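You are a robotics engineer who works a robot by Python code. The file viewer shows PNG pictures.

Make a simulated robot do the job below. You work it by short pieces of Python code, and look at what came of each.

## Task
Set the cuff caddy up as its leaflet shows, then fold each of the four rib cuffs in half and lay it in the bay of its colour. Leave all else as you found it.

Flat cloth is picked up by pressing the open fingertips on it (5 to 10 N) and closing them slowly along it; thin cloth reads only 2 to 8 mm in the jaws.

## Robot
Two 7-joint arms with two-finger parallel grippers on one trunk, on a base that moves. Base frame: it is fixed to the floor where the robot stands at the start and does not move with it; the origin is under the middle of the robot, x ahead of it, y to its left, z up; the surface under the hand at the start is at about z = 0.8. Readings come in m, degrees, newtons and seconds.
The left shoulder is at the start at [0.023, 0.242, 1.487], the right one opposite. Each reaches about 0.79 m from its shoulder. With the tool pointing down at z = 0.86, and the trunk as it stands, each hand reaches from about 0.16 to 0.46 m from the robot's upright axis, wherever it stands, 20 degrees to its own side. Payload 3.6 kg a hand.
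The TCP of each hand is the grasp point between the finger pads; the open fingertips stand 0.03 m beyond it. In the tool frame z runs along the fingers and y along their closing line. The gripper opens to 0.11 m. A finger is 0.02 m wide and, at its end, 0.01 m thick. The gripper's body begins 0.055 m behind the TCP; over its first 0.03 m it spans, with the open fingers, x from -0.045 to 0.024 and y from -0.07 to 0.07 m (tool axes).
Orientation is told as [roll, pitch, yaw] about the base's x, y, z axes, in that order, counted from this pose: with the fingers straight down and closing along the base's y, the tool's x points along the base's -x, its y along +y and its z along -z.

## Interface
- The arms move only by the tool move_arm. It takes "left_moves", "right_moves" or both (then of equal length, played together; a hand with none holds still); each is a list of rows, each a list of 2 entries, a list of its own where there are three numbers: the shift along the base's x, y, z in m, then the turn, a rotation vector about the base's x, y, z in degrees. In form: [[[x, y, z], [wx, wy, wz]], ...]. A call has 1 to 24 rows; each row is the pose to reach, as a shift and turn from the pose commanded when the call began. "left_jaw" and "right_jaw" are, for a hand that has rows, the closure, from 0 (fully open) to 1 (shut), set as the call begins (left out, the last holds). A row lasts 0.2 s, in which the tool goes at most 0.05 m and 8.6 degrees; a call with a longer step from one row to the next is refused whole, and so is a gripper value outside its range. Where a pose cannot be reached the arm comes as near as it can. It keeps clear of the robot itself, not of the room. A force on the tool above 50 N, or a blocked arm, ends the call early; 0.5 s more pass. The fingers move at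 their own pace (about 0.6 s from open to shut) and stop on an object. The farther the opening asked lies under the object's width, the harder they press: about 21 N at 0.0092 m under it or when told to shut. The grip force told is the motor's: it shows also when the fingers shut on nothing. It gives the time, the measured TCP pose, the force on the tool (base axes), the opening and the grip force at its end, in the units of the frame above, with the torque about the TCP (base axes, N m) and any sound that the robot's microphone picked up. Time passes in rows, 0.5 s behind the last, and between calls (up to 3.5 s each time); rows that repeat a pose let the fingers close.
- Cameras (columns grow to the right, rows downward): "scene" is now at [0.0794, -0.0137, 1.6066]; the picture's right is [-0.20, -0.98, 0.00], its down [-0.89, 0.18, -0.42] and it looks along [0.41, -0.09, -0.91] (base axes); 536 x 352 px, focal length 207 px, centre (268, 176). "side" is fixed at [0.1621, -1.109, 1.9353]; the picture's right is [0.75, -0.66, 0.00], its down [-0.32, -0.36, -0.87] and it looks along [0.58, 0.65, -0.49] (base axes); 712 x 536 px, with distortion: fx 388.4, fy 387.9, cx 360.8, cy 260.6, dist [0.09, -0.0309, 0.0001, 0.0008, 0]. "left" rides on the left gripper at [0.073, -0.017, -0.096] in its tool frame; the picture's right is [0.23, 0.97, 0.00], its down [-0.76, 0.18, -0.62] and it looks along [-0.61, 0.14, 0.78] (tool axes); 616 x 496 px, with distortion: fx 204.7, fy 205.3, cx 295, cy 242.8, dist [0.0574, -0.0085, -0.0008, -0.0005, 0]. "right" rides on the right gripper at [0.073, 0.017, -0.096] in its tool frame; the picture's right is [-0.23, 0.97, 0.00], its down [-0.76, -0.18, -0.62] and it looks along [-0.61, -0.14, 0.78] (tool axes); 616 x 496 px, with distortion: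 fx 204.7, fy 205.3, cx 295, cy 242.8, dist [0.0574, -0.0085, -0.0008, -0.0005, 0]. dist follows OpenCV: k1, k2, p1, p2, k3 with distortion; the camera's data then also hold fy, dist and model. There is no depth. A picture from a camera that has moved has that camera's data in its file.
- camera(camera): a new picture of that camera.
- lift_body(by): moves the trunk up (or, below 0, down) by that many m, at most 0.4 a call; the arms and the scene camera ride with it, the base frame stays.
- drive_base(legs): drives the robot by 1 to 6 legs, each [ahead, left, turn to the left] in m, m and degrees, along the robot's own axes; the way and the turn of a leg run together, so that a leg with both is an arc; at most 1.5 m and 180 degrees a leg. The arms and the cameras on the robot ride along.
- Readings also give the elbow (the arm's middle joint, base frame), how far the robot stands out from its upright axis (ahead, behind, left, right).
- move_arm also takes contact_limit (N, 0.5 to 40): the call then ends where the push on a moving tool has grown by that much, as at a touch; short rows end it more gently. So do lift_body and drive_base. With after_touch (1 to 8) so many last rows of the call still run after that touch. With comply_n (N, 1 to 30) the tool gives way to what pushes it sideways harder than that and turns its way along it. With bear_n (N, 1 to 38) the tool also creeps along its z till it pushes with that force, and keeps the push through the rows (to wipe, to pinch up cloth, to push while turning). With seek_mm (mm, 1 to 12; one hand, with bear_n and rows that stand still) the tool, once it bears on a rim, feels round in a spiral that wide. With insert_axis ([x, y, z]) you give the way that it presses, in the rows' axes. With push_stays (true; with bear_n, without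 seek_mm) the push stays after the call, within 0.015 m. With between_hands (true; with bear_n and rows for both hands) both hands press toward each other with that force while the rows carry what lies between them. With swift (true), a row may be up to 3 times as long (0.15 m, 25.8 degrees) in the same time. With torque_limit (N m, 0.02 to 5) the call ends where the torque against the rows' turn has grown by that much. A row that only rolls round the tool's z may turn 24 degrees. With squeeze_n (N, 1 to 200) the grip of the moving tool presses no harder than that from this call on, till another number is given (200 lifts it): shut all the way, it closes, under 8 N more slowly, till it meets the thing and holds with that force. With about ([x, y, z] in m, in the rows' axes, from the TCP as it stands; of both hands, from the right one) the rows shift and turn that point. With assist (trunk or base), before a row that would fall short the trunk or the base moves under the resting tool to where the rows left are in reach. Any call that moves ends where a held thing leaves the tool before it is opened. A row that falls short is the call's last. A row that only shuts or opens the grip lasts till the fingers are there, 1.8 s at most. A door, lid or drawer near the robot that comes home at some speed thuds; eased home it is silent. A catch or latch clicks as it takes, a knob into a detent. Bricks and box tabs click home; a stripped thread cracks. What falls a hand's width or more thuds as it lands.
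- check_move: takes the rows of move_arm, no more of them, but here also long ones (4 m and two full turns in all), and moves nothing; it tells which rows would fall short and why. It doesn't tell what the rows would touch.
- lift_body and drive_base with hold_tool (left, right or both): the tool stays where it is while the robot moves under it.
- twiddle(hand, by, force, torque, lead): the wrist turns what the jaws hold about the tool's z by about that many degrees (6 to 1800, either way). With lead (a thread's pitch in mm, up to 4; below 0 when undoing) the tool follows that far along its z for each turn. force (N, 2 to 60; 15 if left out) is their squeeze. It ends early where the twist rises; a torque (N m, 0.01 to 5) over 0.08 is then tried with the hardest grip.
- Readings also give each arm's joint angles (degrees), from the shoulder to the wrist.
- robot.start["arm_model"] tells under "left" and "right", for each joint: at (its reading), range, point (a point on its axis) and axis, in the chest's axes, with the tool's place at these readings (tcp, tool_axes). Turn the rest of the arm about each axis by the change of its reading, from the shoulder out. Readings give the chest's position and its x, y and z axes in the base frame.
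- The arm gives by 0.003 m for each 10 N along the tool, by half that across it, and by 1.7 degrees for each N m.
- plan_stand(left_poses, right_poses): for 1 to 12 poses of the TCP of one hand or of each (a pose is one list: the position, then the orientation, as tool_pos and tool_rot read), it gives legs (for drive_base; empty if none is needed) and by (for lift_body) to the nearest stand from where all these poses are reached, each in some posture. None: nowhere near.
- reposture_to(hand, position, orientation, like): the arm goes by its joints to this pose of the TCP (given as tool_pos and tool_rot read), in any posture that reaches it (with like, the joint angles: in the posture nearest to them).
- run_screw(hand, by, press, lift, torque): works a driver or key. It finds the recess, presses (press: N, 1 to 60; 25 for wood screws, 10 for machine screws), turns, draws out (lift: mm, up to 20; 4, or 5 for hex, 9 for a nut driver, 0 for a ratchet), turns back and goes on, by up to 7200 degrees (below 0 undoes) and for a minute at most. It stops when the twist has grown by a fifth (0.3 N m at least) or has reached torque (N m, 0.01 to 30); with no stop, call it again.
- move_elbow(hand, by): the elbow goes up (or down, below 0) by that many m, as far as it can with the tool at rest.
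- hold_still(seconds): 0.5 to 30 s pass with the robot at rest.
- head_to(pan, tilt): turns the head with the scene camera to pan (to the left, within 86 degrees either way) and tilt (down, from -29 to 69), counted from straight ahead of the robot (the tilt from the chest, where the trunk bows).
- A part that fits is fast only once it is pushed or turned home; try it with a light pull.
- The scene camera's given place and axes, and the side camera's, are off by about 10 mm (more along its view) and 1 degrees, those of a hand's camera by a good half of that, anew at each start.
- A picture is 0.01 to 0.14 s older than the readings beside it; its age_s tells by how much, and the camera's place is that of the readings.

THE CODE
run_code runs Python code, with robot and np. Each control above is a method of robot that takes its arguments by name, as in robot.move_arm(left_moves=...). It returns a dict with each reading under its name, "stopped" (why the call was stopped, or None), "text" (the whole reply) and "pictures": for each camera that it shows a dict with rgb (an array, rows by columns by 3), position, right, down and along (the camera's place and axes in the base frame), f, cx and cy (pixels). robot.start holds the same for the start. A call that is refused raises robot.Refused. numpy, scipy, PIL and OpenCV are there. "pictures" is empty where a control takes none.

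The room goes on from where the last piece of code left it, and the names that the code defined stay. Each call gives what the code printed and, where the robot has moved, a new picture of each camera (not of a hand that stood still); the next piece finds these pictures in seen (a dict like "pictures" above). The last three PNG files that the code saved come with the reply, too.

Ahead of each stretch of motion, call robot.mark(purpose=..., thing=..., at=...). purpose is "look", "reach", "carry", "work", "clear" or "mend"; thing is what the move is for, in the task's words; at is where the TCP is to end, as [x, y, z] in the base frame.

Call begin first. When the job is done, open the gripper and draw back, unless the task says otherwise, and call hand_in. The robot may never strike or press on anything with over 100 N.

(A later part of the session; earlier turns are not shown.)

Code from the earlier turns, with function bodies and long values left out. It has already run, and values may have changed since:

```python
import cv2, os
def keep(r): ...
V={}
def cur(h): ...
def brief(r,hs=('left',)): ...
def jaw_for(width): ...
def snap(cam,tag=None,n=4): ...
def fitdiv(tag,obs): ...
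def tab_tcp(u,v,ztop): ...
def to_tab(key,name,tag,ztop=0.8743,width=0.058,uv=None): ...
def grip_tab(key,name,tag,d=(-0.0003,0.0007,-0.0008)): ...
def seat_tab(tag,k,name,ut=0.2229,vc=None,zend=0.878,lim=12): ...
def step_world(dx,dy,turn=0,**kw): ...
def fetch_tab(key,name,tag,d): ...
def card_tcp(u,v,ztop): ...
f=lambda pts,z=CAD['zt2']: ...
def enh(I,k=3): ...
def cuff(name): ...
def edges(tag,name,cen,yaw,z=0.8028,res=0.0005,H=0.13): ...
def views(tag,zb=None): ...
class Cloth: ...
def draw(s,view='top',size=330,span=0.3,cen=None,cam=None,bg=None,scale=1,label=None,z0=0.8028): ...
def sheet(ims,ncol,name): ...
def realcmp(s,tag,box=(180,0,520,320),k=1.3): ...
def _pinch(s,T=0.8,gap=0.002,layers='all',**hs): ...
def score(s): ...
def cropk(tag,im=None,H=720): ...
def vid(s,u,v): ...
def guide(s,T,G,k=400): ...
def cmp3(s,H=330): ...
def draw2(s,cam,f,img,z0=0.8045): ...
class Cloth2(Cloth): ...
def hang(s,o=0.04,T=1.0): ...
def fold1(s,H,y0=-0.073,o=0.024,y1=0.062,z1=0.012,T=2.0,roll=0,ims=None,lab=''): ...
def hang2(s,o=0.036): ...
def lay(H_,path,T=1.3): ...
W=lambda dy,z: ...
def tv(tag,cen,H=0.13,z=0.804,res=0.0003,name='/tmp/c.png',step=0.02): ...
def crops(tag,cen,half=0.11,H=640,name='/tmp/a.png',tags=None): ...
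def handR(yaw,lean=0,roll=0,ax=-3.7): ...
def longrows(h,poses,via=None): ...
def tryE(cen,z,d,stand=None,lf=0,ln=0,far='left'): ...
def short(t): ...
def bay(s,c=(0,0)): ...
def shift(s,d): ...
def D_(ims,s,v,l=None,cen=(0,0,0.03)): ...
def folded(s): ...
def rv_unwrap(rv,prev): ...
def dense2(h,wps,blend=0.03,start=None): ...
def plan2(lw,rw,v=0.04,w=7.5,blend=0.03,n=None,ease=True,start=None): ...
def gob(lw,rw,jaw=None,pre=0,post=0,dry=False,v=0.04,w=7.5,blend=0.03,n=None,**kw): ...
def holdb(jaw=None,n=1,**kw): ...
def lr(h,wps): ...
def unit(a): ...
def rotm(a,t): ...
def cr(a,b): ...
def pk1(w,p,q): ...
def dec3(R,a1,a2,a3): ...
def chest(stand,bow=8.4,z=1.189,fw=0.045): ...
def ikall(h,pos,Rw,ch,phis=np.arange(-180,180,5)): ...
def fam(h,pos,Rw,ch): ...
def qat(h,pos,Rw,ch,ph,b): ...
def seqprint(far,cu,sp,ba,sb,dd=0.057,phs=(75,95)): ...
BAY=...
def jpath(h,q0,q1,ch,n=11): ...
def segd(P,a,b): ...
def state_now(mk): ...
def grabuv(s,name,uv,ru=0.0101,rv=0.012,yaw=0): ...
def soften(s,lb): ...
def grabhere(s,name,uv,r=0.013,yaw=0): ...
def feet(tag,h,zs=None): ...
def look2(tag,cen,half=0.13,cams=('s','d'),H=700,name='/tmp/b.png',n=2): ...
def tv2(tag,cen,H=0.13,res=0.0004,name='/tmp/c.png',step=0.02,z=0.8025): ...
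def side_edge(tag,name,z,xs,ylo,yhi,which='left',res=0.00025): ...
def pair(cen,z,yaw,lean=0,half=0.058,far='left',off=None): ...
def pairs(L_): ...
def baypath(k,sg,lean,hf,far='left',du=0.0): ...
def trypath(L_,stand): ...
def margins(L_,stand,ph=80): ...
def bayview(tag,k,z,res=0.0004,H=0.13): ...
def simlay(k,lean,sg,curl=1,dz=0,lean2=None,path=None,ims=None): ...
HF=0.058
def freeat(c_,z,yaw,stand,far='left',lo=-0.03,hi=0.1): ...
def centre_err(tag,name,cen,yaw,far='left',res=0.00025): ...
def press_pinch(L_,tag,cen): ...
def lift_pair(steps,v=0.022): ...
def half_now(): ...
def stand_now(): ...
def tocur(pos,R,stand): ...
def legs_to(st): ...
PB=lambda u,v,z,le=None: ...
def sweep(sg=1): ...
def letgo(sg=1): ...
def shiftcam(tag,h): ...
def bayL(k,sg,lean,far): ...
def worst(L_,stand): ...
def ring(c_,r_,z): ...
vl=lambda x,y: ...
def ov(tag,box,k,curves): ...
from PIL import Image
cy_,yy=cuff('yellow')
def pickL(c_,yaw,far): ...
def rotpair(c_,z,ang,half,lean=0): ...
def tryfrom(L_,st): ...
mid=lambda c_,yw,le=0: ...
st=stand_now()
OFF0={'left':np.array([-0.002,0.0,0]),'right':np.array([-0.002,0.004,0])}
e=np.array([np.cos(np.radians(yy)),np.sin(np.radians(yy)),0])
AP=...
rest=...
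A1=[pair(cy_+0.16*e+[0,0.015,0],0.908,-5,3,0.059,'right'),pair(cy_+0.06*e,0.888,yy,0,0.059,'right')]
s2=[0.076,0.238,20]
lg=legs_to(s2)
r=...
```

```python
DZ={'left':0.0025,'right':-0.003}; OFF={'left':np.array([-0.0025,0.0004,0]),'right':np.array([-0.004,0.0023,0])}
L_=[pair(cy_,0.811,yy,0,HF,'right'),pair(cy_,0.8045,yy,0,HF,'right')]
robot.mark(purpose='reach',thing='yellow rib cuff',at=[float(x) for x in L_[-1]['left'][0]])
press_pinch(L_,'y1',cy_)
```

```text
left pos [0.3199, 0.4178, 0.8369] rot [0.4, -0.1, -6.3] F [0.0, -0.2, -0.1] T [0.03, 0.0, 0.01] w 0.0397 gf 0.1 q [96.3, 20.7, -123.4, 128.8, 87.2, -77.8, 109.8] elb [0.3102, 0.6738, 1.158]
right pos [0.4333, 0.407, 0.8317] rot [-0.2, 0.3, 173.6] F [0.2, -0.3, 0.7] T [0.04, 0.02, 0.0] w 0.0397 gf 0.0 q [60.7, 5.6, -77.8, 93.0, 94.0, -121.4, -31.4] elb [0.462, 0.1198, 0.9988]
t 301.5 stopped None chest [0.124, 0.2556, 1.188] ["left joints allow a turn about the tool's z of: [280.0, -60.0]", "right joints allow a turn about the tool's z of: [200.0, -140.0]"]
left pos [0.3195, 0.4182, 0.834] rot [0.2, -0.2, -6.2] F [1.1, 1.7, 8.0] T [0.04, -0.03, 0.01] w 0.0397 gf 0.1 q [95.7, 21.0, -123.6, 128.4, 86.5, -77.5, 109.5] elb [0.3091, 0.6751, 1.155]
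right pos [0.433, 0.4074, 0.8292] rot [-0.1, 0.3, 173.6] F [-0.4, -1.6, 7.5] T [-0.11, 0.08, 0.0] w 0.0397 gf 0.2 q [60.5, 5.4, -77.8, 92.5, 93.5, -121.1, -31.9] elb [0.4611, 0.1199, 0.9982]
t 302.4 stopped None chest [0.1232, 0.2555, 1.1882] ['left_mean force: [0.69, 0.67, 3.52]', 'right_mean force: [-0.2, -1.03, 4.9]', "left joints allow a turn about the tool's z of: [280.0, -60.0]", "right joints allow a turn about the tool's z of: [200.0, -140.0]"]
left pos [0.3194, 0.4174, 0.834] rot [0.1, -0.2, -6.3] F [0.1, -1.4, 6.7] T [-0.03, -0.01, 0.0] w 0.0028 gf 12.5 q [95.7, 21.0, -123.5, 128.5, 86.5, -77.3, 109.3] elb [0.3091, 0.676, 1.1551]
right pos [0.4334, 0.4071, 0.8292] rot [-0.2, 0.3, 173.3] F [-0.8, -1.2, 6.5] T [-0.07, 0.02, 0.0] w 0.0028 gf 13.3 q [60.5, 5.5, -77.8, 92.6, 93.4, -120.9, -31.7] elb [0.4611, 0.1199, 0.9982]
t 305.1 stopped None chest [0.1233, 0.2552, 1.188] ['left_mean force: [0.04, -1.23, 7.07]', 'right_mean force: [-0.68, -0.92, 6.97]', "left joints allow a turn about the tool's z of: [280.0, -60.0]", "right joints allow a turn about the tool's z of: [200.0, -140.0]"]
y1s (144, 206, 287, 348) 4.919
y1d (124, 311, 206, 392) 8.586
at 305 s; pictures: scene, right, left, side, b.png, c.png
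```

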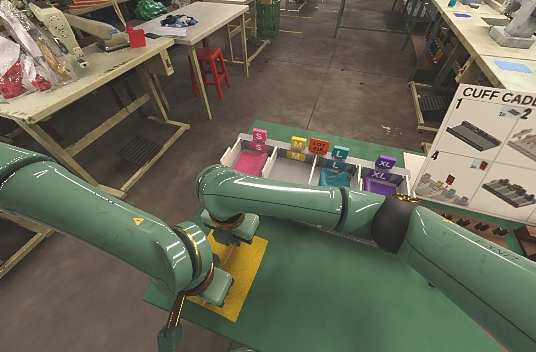

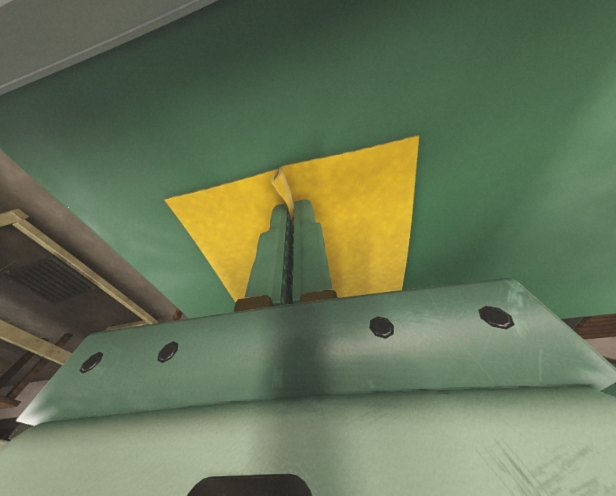

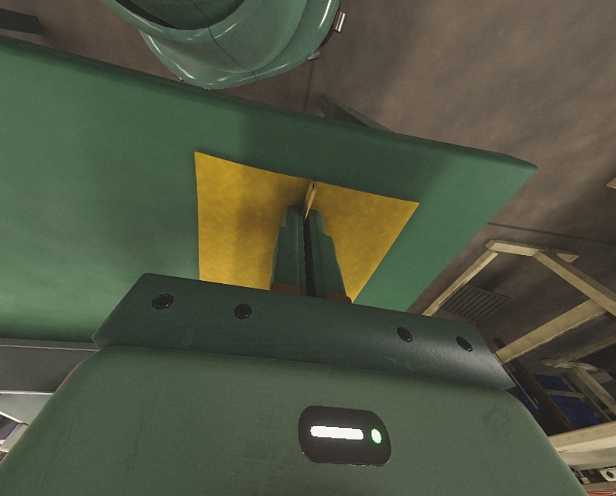

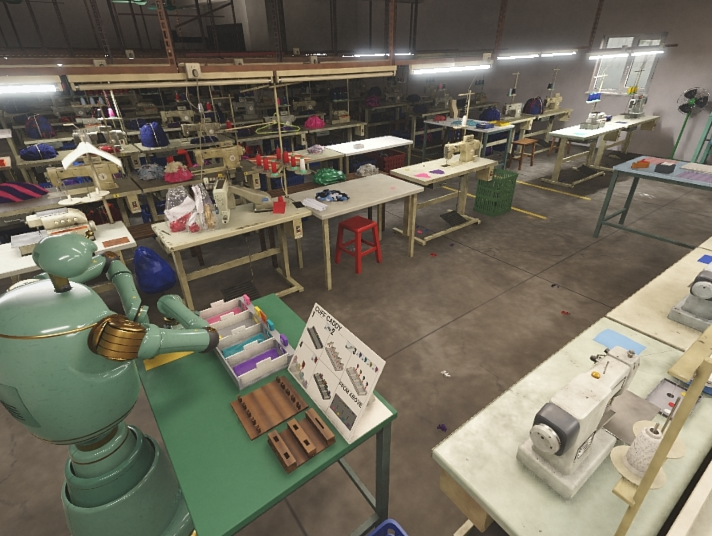

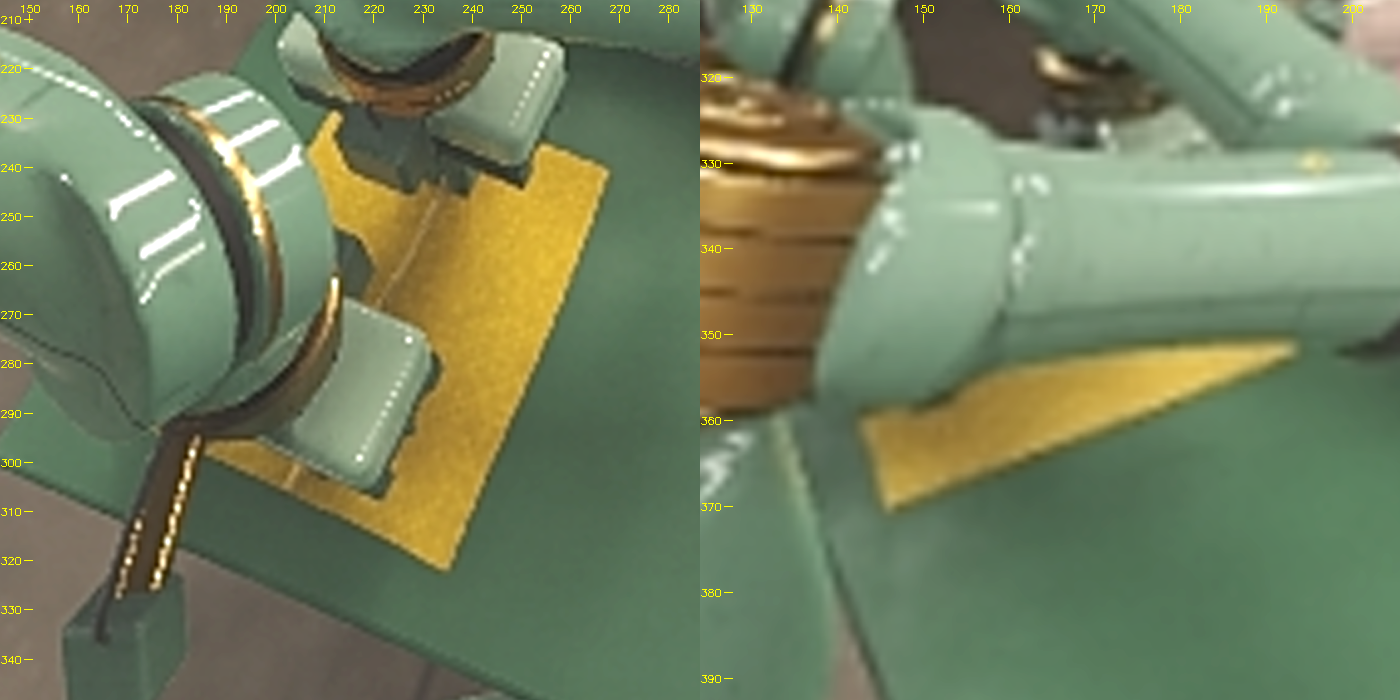

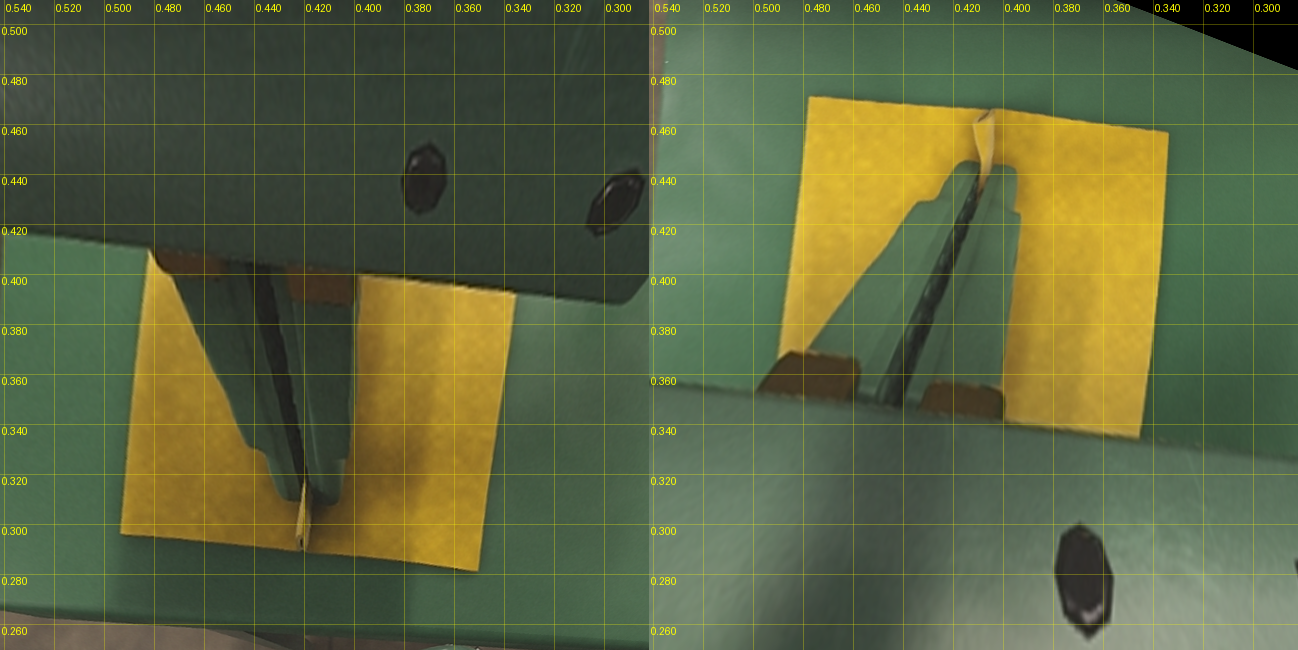

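```python
K=2; LE=1.5; FAR='right'; DZ={'left':0.003,'right':-0.004}
pl,Rl=cur('left'); pr,Rr_=cur('right'); print(np.linalg.norm((pl-pr)[:2]))
OFF={'left':np.array([-0.002,0.0,0]),'right':np.array([-0.003,0.004,0])}; hf=0.0576; DU=-0.002
up=lambda d:{'left':(pl+d,Rl),'right':(pr+d,Rr_)}
LIFT=[up(np.array([0,0,0.05])),up(np.array([0.004,0,0.09])),up(np.array([0.03,-0.012,0.143]))]
CAR=[PB(-0.13,0.025,0.948,1),PB(-0.06,-0.015,0.945),PB(-0.003,-0.026,0.935),PB(0,-0.036,0.91),PB(0,-0.045,0.897)]
sg=1
full=LIFT+CAR+[PB(0,-0.034*sg,0.885),PB(0,-0.010*sg,0.862),PB(0,0.022*sg,0.823),PB(0,0.033*sg,0.824),PB(0,0.033*sg,0.865),PB(-0.01,0.02*sg,0.912,5)]
t=trypath(full,stand_now()); print(t,margins(full,stand_now()),[round(np.linalg.norm((p['left'][0]-p['right'][0])[:2]),4) for p in full])
if t=='OK':
    robot.mark(purpose='carry',thing='yellow rib cuff',at=[float(x) for x in CAR[-1]['left'][0]])
    r=gob(*pairs(LIFT+CAR),v=0.024,blend=0.025)
    look2('y2',[BAY[2][0],BAY[2][1],0.85],cams=('d','s'),half=0.13,H=650)
    Image.fromarray(bayview('y2',2,0.859).astype(np.uint8)).save('/tmp/a.png')
```

```text
0.11433496763551455
OK l dmax 0.556 dmin 0.283 q2min -15; r dmax 0.581 dmin 0.432 q2min 6 [np.float64(0.1143), np.float64(0.1143), np.float64(0.1143), np.float64(0.114), np.float64(0.114), np.float64(0.114), np.float64(0.114), np.float64(0.114), np.float64(0.114), np.float64(0.114), np.float64(0.114), np.float64(0.114), np.float64(0.114), np.float64(0.114)]
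left pos [0.5742, 0.2801, 0.9284] rot [0.2, -1.4, -3.9] F [0.0, -0.3, 0.2] T [0.04, 0.02, -0.01] w 0.0028 gf 12.5 q [99.6, -16.4, -107.3, 56.7, 126.0, -89.6, 74.4] elb [0.3719, 0.481, 1.1829]
right pos [0.6883, 0.2756, 0.9204] rot [-0.1, 1.6, 176.5] F [0.1, 0.4, 0.0] T [-0.06, 0.01, -0.01] w 0.0028 gf 13.1 q [70.4, 20.3, -53.2, 71.0, 100.6, -128.7, -72.8] elb [0.5109, 0.048, 1.0599]
t 309.6 stopped None chest [0.1239, 0.2558, 1.1884] ["left joints allow a turn about the tool's z of: [250.0, -110.0]", "right joints allow a turn about the tool's z of: [250.0, -100.0]"]
y2d (194, 290, 270, 365) 8.625
y2s (239, 139, 326, 225) 7.502
at 311 s; pictures: scene, right, left, side, b.png, a.png
```

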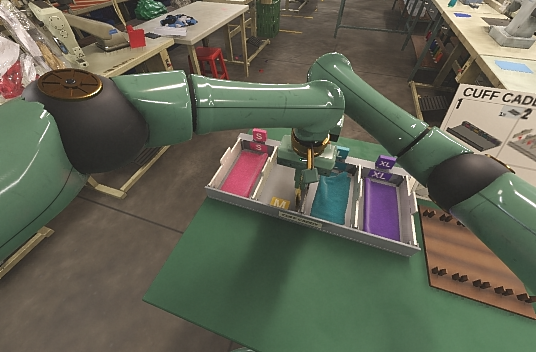

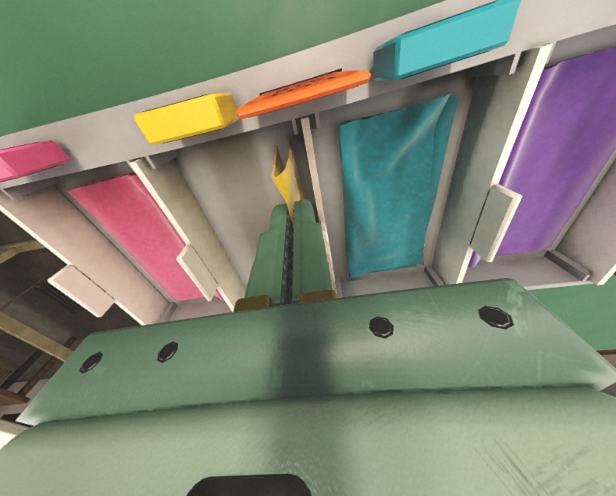

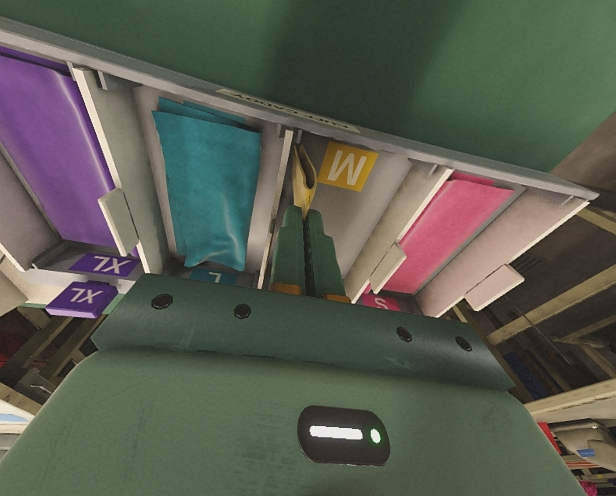

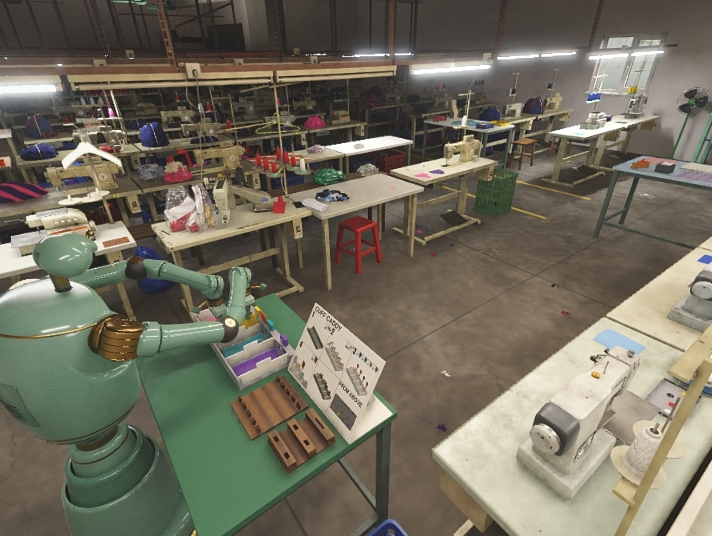

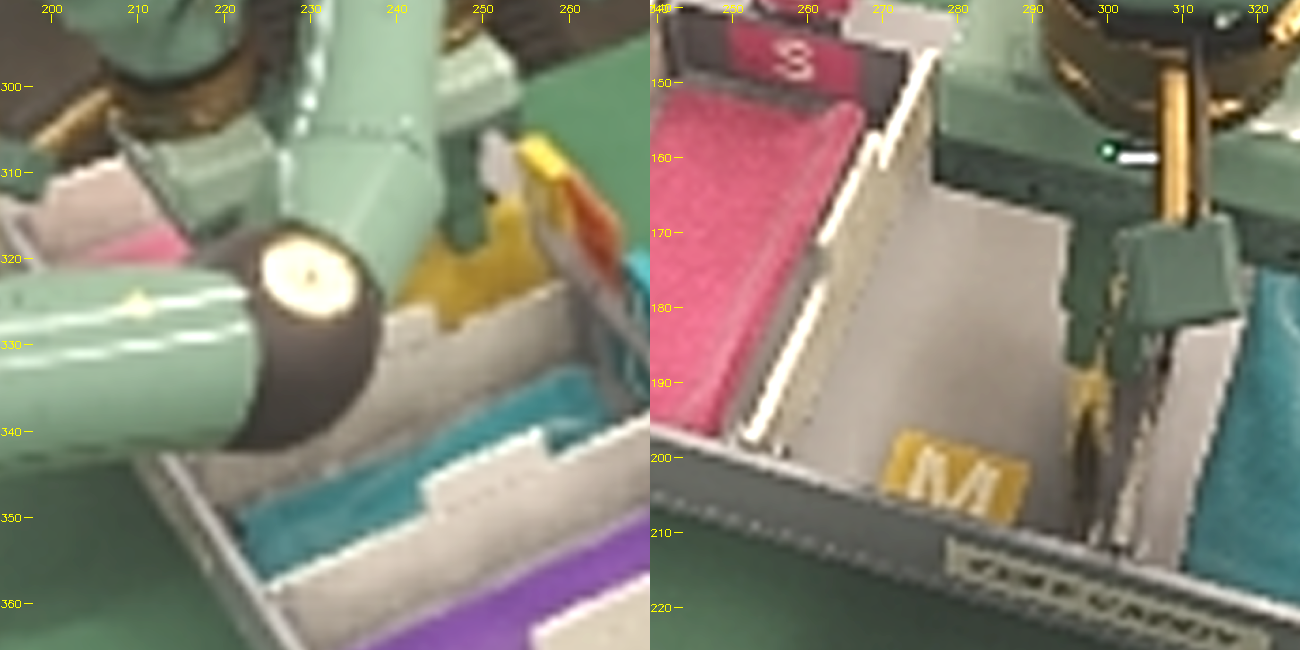

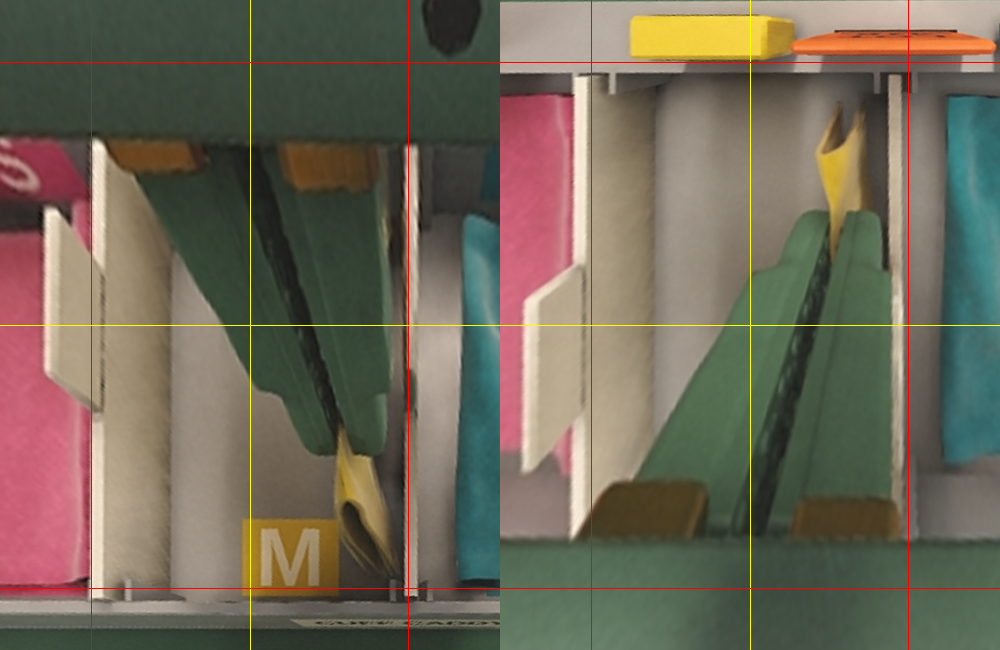

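```python
OFF={'left':np.array([-0.002,-0.002,0]),'right':np.array([-0.003,0.0044,0])}; DU=-0.002
robot.mark(purpose='carry',thing='yellow rib cuff',at=[float(x) for x in PB(0,0.022,0.823)['left'][0]])
r=sweep(1)
look2('y3',[BAY[2][0],BAY[2][1],0.83],cams=('d','s'),half=0.13,H=650)
Image.fromarray(bayview('y3',2,0.816).astype(np.uint8)).save('/tmp/a.png')
```

```text
left pos [0.5781, 0.3432, 0.856] rot [0.1, -1.4, -3.8] F [-0.2, -0.5, -0.1] T [0.06, -0.01, -0.02] w 0.0028 gf 12.7 q [91.8, -8.6, -109.9, 58.5, 116.9, -82.4, 67.6] elb [0.3669, 0.5229, 1.1411]
right pos [0.6928, 0.3426, 0.8493] rot [0.0, 1.6, 176.2] F [0.2, 0.0, 0.3] T [-0.01, 0.04, -0.01] w 0.0028 gf 13.0 q [70.4, 5.2, -55.2, 46.6, 82.6, -109.8, -88.5] elb [0.493, 0.128, 1.0531]
t 313.1 stopped None chest [0.124, 0.2557, 1.1883] ["left joints allow a turn about the tool's z of: [240.0, -120.0]", "right joints allow a turn about the tool's z of: [260.0, -80.0]"]
y3d (195, 293, 270, 368) 8.673
y3s (240, 144, 325, 228) 7.694
at 313 s; pictures: scene, right, left, side, b.png, a.png
```

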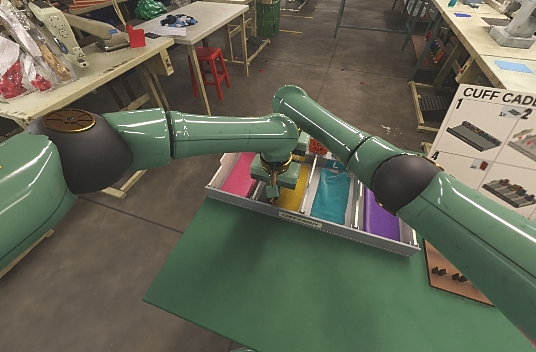

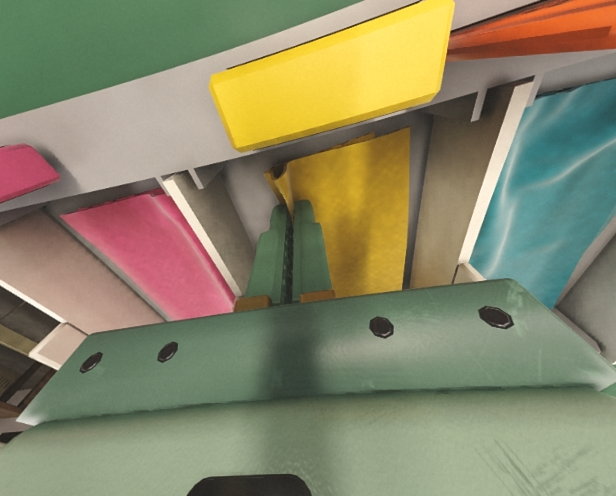

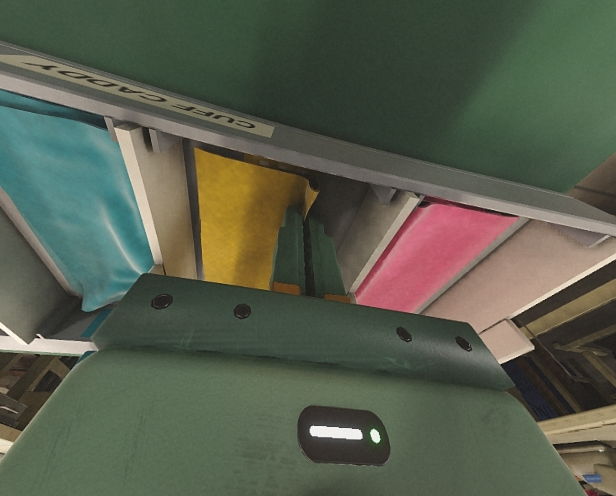

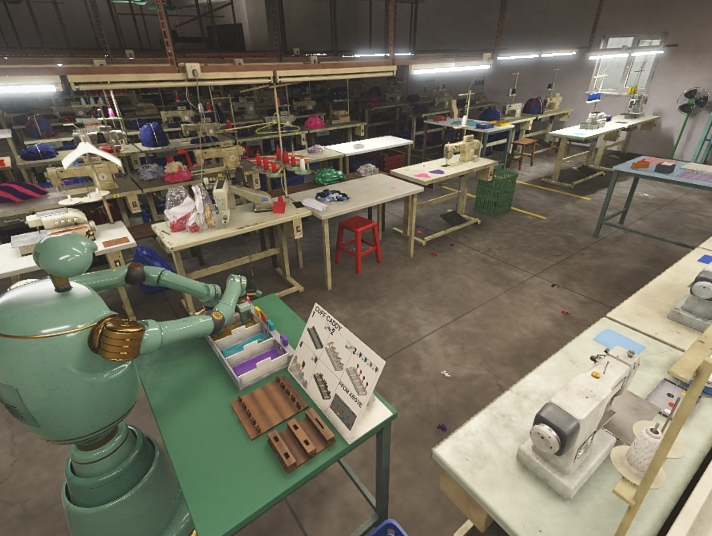

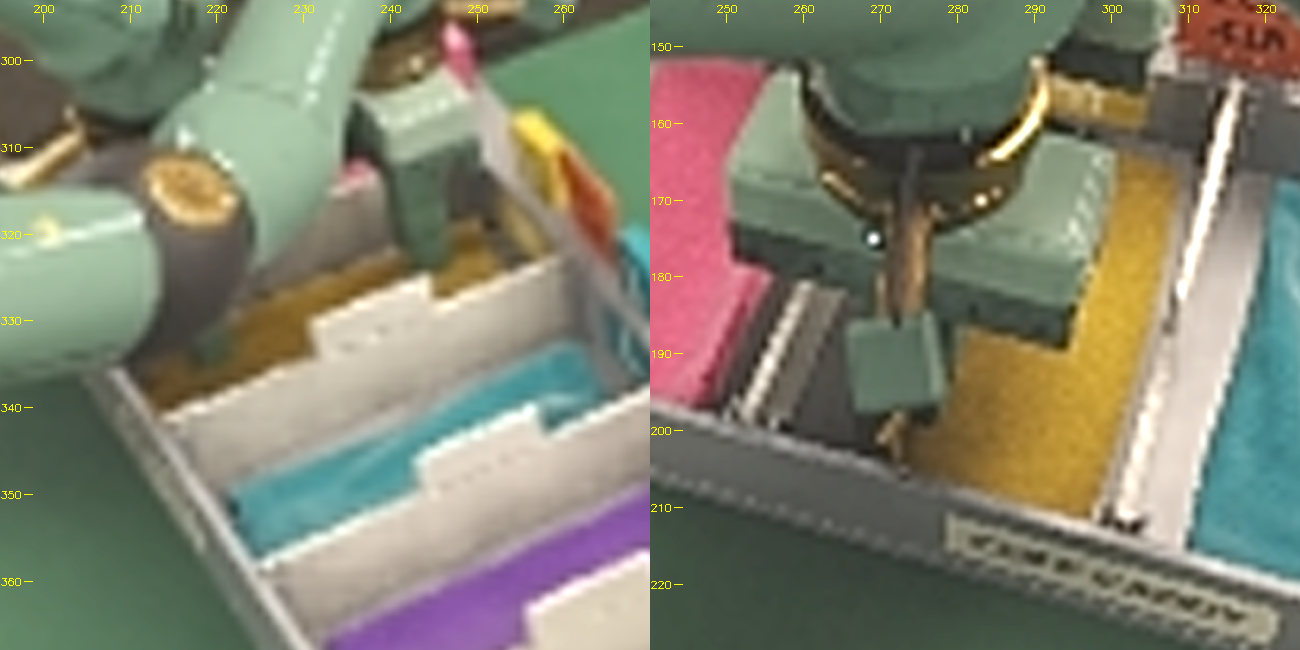

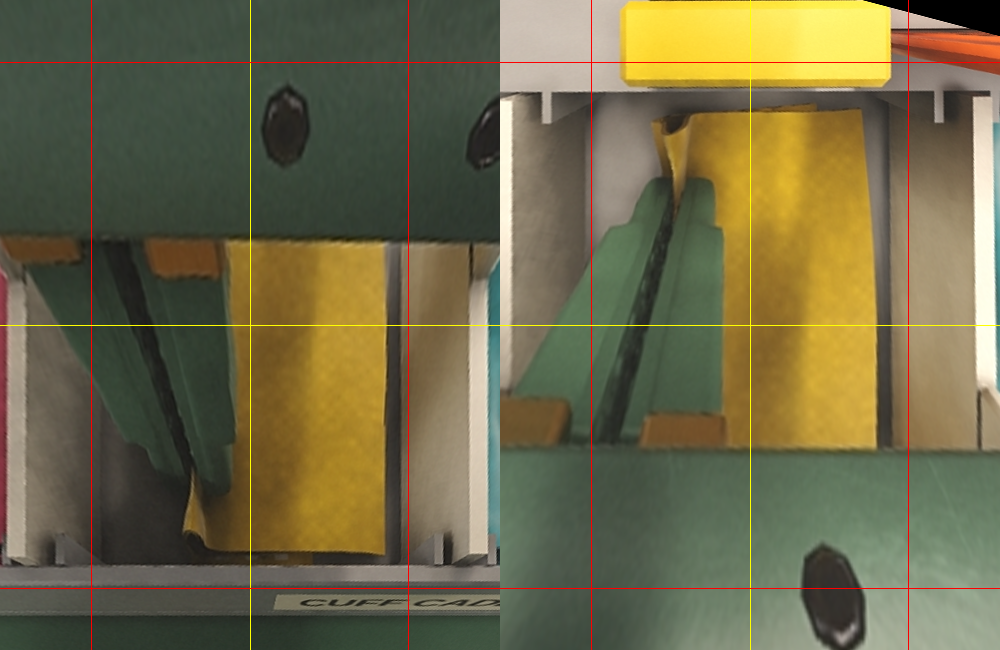

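```python
snap('left','y3',n=6); snap('right','y3r',n=6)
def zoom(tg,box,k=6,g=0.8):
    a=V[tg]['rgb'][box[1]:box[3],box[0]:box[2]].astype(np.float32)/255
    a=cv2.resize(a,None,fx=k,fy=k,interpolation=cv2.INTER_CUBIC); return np.clip(np.clip(a,0,1)**g*300,0,255).astype(np.uint8)
Image.fromarray(np.vstack([zoom('y3r',(240,110,440,220),7),zoom('y3',(160,125,360,235),7,0.65)])).save('/tmp/a.png')
```

```text
at 313 s; pictures: a.png
```

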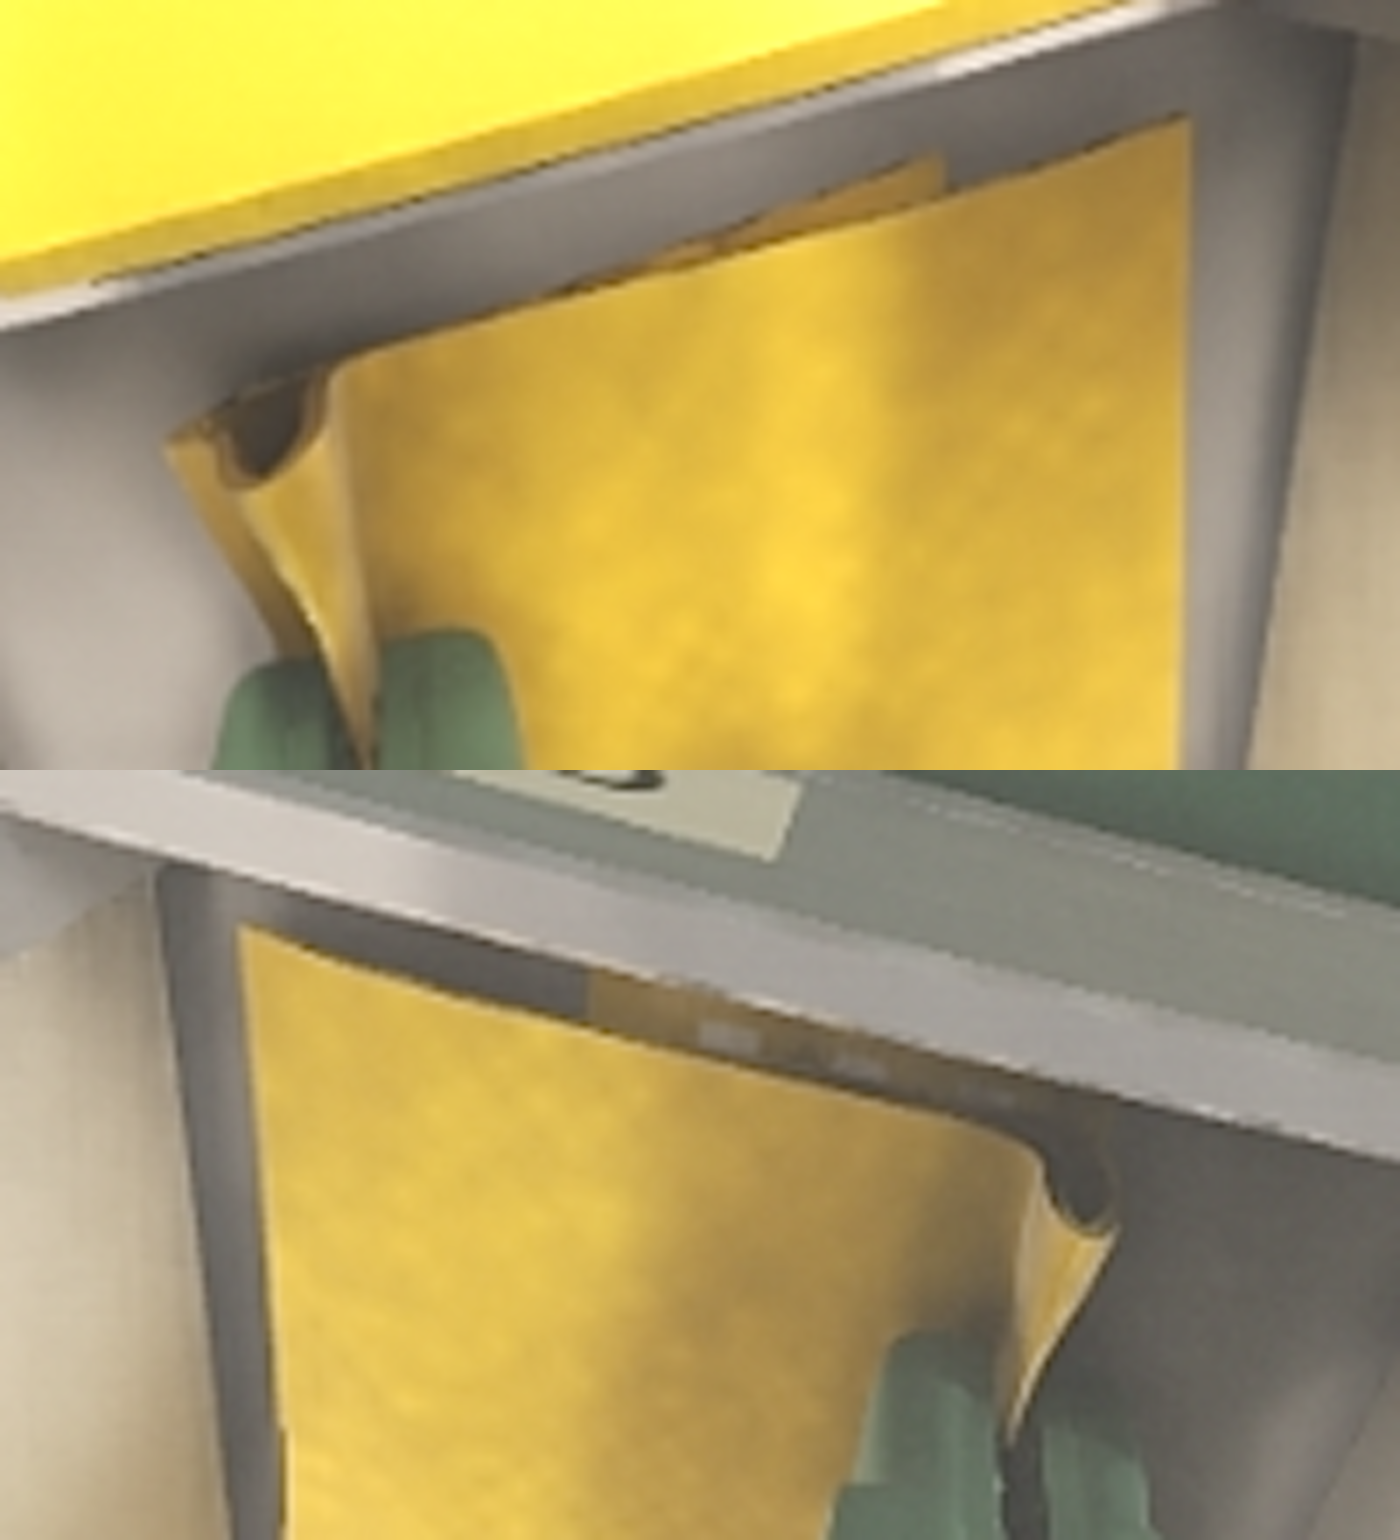

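```python
robot.mark(purpose='work',thing='yellow rib cuff',at=[float(x) for x in PB(0,0.031,0.831)['left'][0]])
r=gob(*pairs([PB(0,0.027,0.827),PB(0,0.031,0.831)]),v=0.005,blend=0.003)
snap('left','y4',n=5); snap('right','y4r',n=5)
Image.fromarray(np.vstack([zoom('y4r',(240,110,440,220),7),zoom('y4',(160,125,360,235),7,0.65)])).save('/tmp/b.png')
Image.fromarray(bayview('y4',2,0.816).astype(np.uint8)).save('/tmp/a.png')
```

```text
left pos [0.5795, 0.3528, 0.8637] rot [-0.2, -1.5, -3.5] F [0.2, -0.4, 0.0] T [0.04, 0.04, -0.02] w 0.0028 gf 13.0 q [92.7, -6.7, -109.4, 60.2, 117.3, -82.7, 67.6] elb [0.367, 0.534, 1.146]
right pos [0.6925, 0.3513, 0.8565] rot [0.0, 1.6, 176.1] F [0.2, -0.3, 0.0] T [0.03, 0.02, -0.01] w 0.0028 gf 13.0 q [71.5, 3.7, -55.0, 45.0, 82.8, -110.3, -88.2] elb [0.4928, 0.1369, 1.0591]
t 314.4 stopped None chest [0.124, 0.2557, 1.1883] ["left joints allow a turn about the tool's z of: [240.0, -120.0]", "right joints allow a turn about the tool's z of: [260.0, -80.0]"]
at 314 s; pictures: scene, right, left, side, b.png, a.png
```

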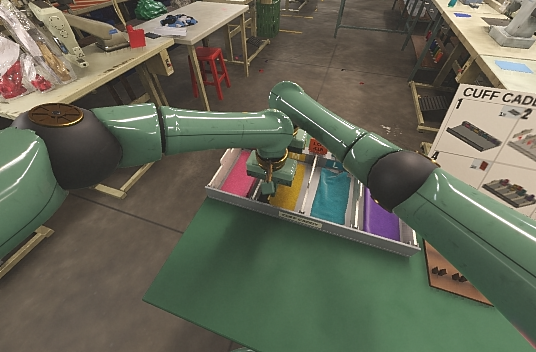

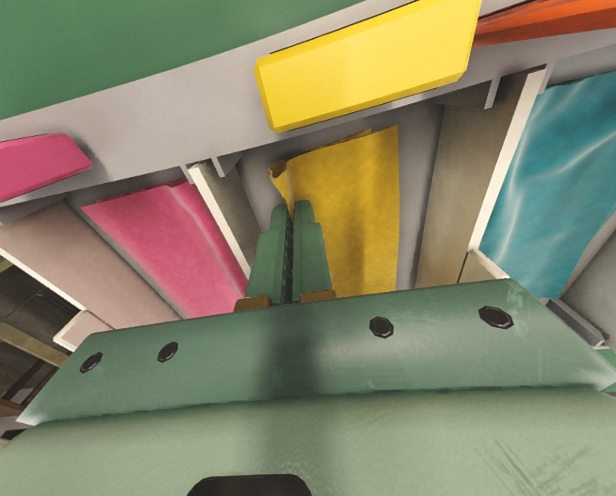

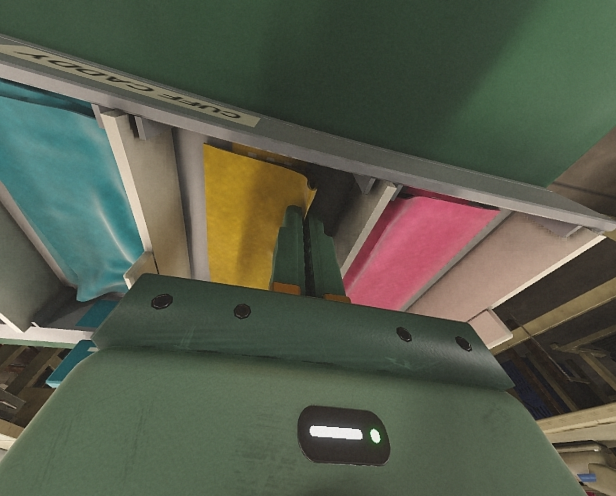

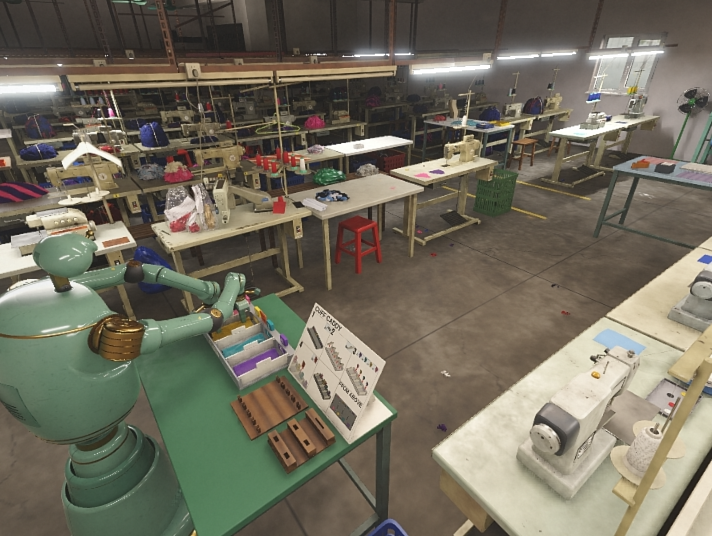

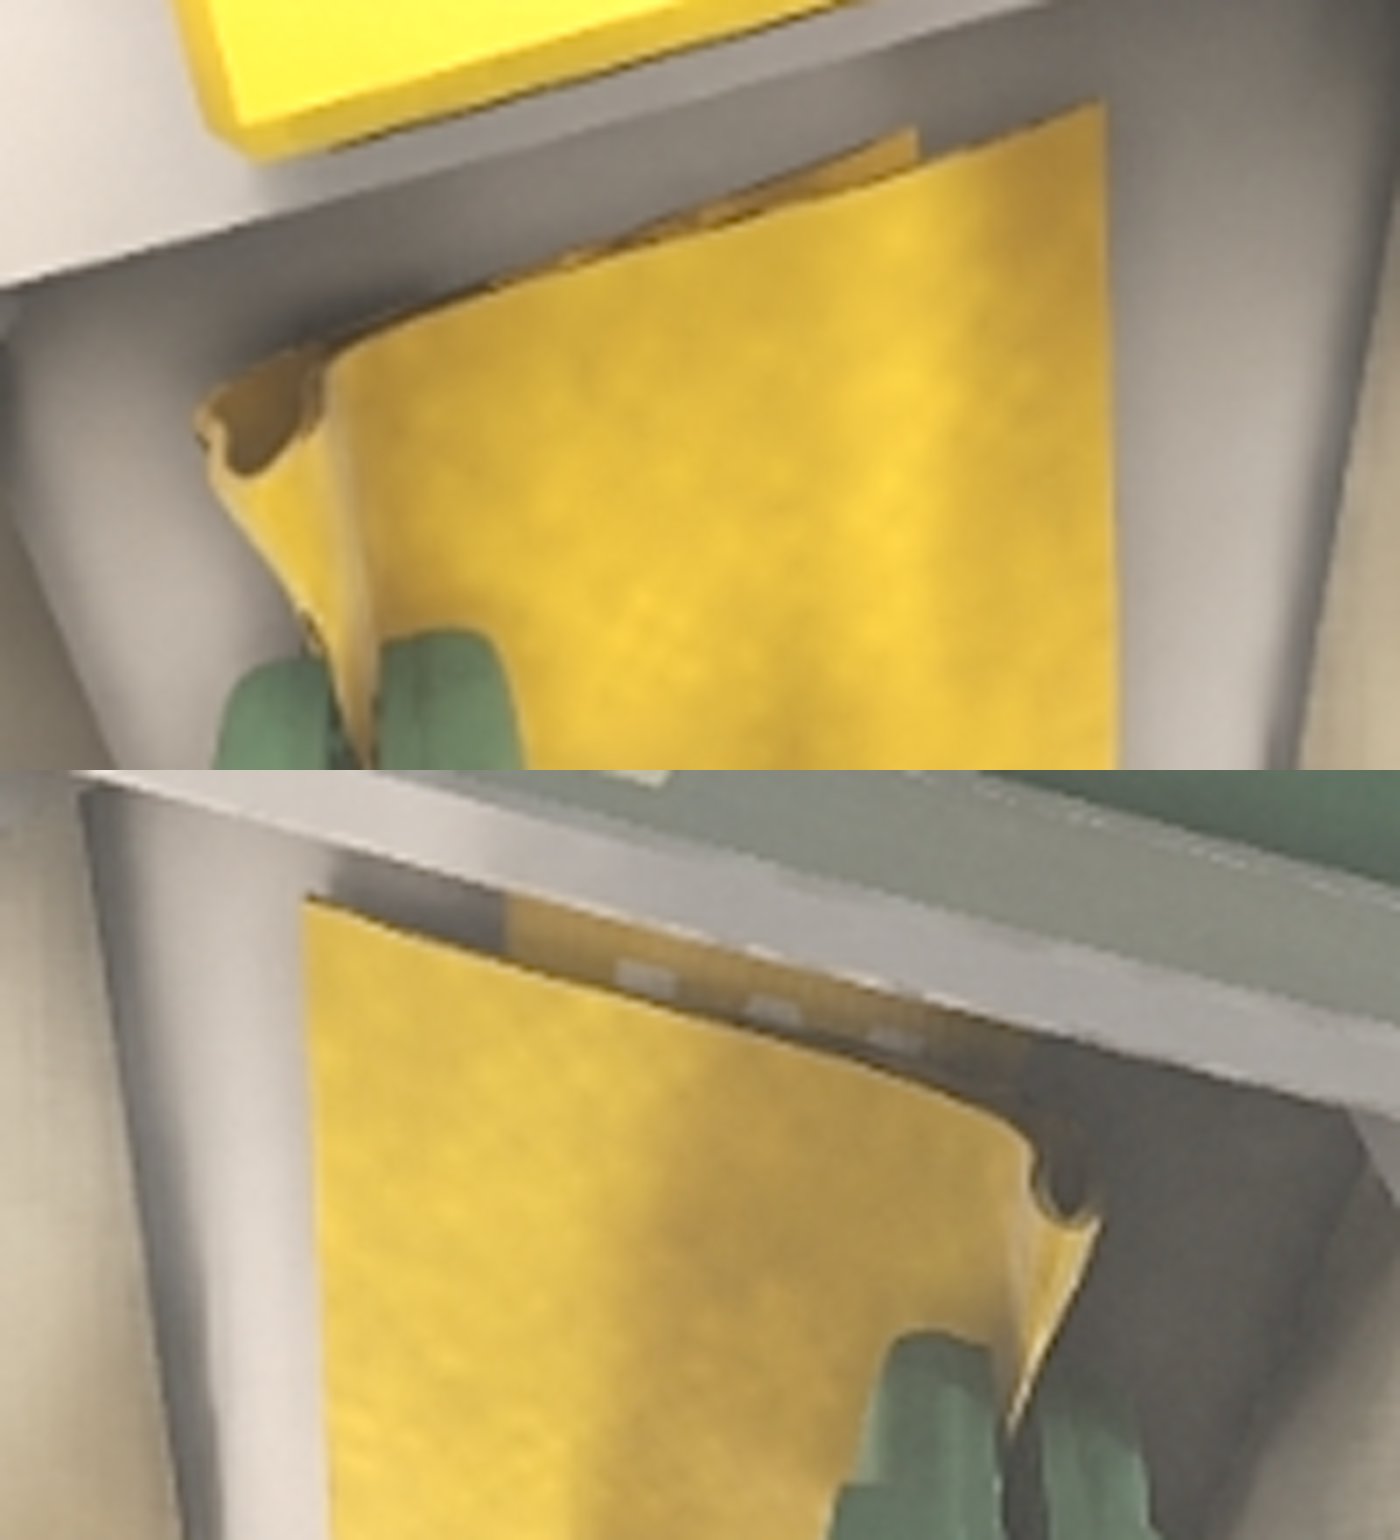

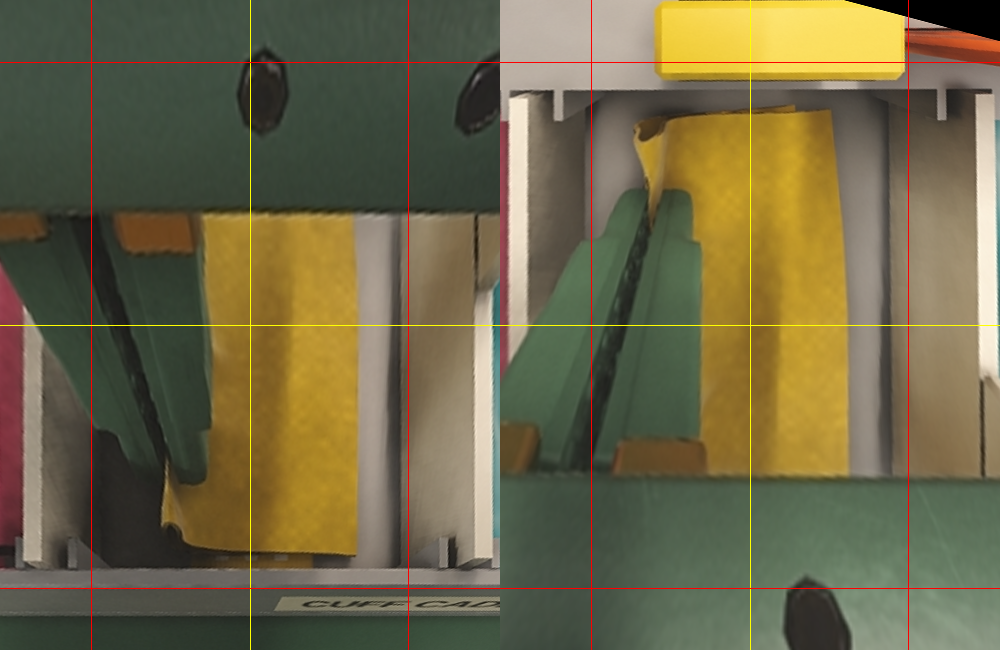

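```python
robot.mark(purpose='clear',thing='yellow rib cuff',at=[float(x) for x in PB(-0.01,0.02,0.912,5)['left'][0]])
r=gob(*pairs([PB(0,0.0295,0.823)]),v=0.008)
LW,RW=pairs([PB(0,0.0365,0.824),PB(0,0.0375,0.838),PB(0,0.0375,0.865),PB(-0.01,0.02,0.912,5)])
r=gob(LW,RW,jaw=jaw_for(0.013),pre=2,v=0.013,blend=0.006)
look2('y5',[BAY[2][0],BAY[2][1],0.83],cams=('d','s'),half=0.13,H=650,n=4)
Image.fromarray(bayview('y5',2,0.816).astype(np.uint8)).save('/tmp/a.png')
```

```text
left pos [0.5795, 0.351, 0.8566] rot [-0.2, -1.5, -3.5] F [-0.3, -0.1, 0.5] T [0.01, -0.03, -0.01] w 0.0028 gf 13.0 q [91.8, -7.3, -109.5, 59.1, 116.6, -82.2, 67.2] elb [0.3659, 0.53, 1.1411]
right pos [0.6935, 0.3501, 0.8486] rot [0.0, 1.7, 176.4] F [0.1, 0.4, 0.2] T [-0.06, 0.02, -0.01] w 0.0028 gf 12.8 q [71.1, 3.5, -55.3, 43.8, 81.6, -108.4, -90.1] elb [0.4912, 0.1381, 1.057]
t 315.5 stopped None chest [0.124, 0.2556, 1.1883] ["left joints allow a turn about the tool's z of: [240.0, -120.0]", "right joints allow a turn about the tool's z of: [260.0, -80.0]"]
left pos [0.5667, 0.3421, 0.944] rot [0.3, -4.8, -3.7] F [0.0, -0.3, -0.1] T [0.05, 0.01, -0.01] w 0.0127 gf 0.0 q [104.0, -3.3, -107.9, 73.8, 121.2, -84.8, 76.7] elb [0.3651, 0.553, 1.2069]
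right pos [0.6801, 0.3414, 0.9378] rot [0.0, 4.9, 176.3] F [-0.3, 0.4, 0.3] T [-0.05, -0.04, -0.01] w 0.0127 gf 0.0 q [73.6, 10.2, -53.7, 64.7, 95.0, -128.9, -69.5] elb [0.5082, 0.1052, 1.0709]
t 318.3 stopped None chest [0.1241, 0.2557, 1.1882] ["left joints allow a turn about the tool's z of: [260.0, -110.0]", "right joints allow a turn about the tool's z of: [240.0, -100.0]"]
y5d (195, 293, 270, 368) 8.673
y5s (240, 144, 325, 228) 7.691
at 318 s; pictures: scene, right, left, side, b.png, a.png
```

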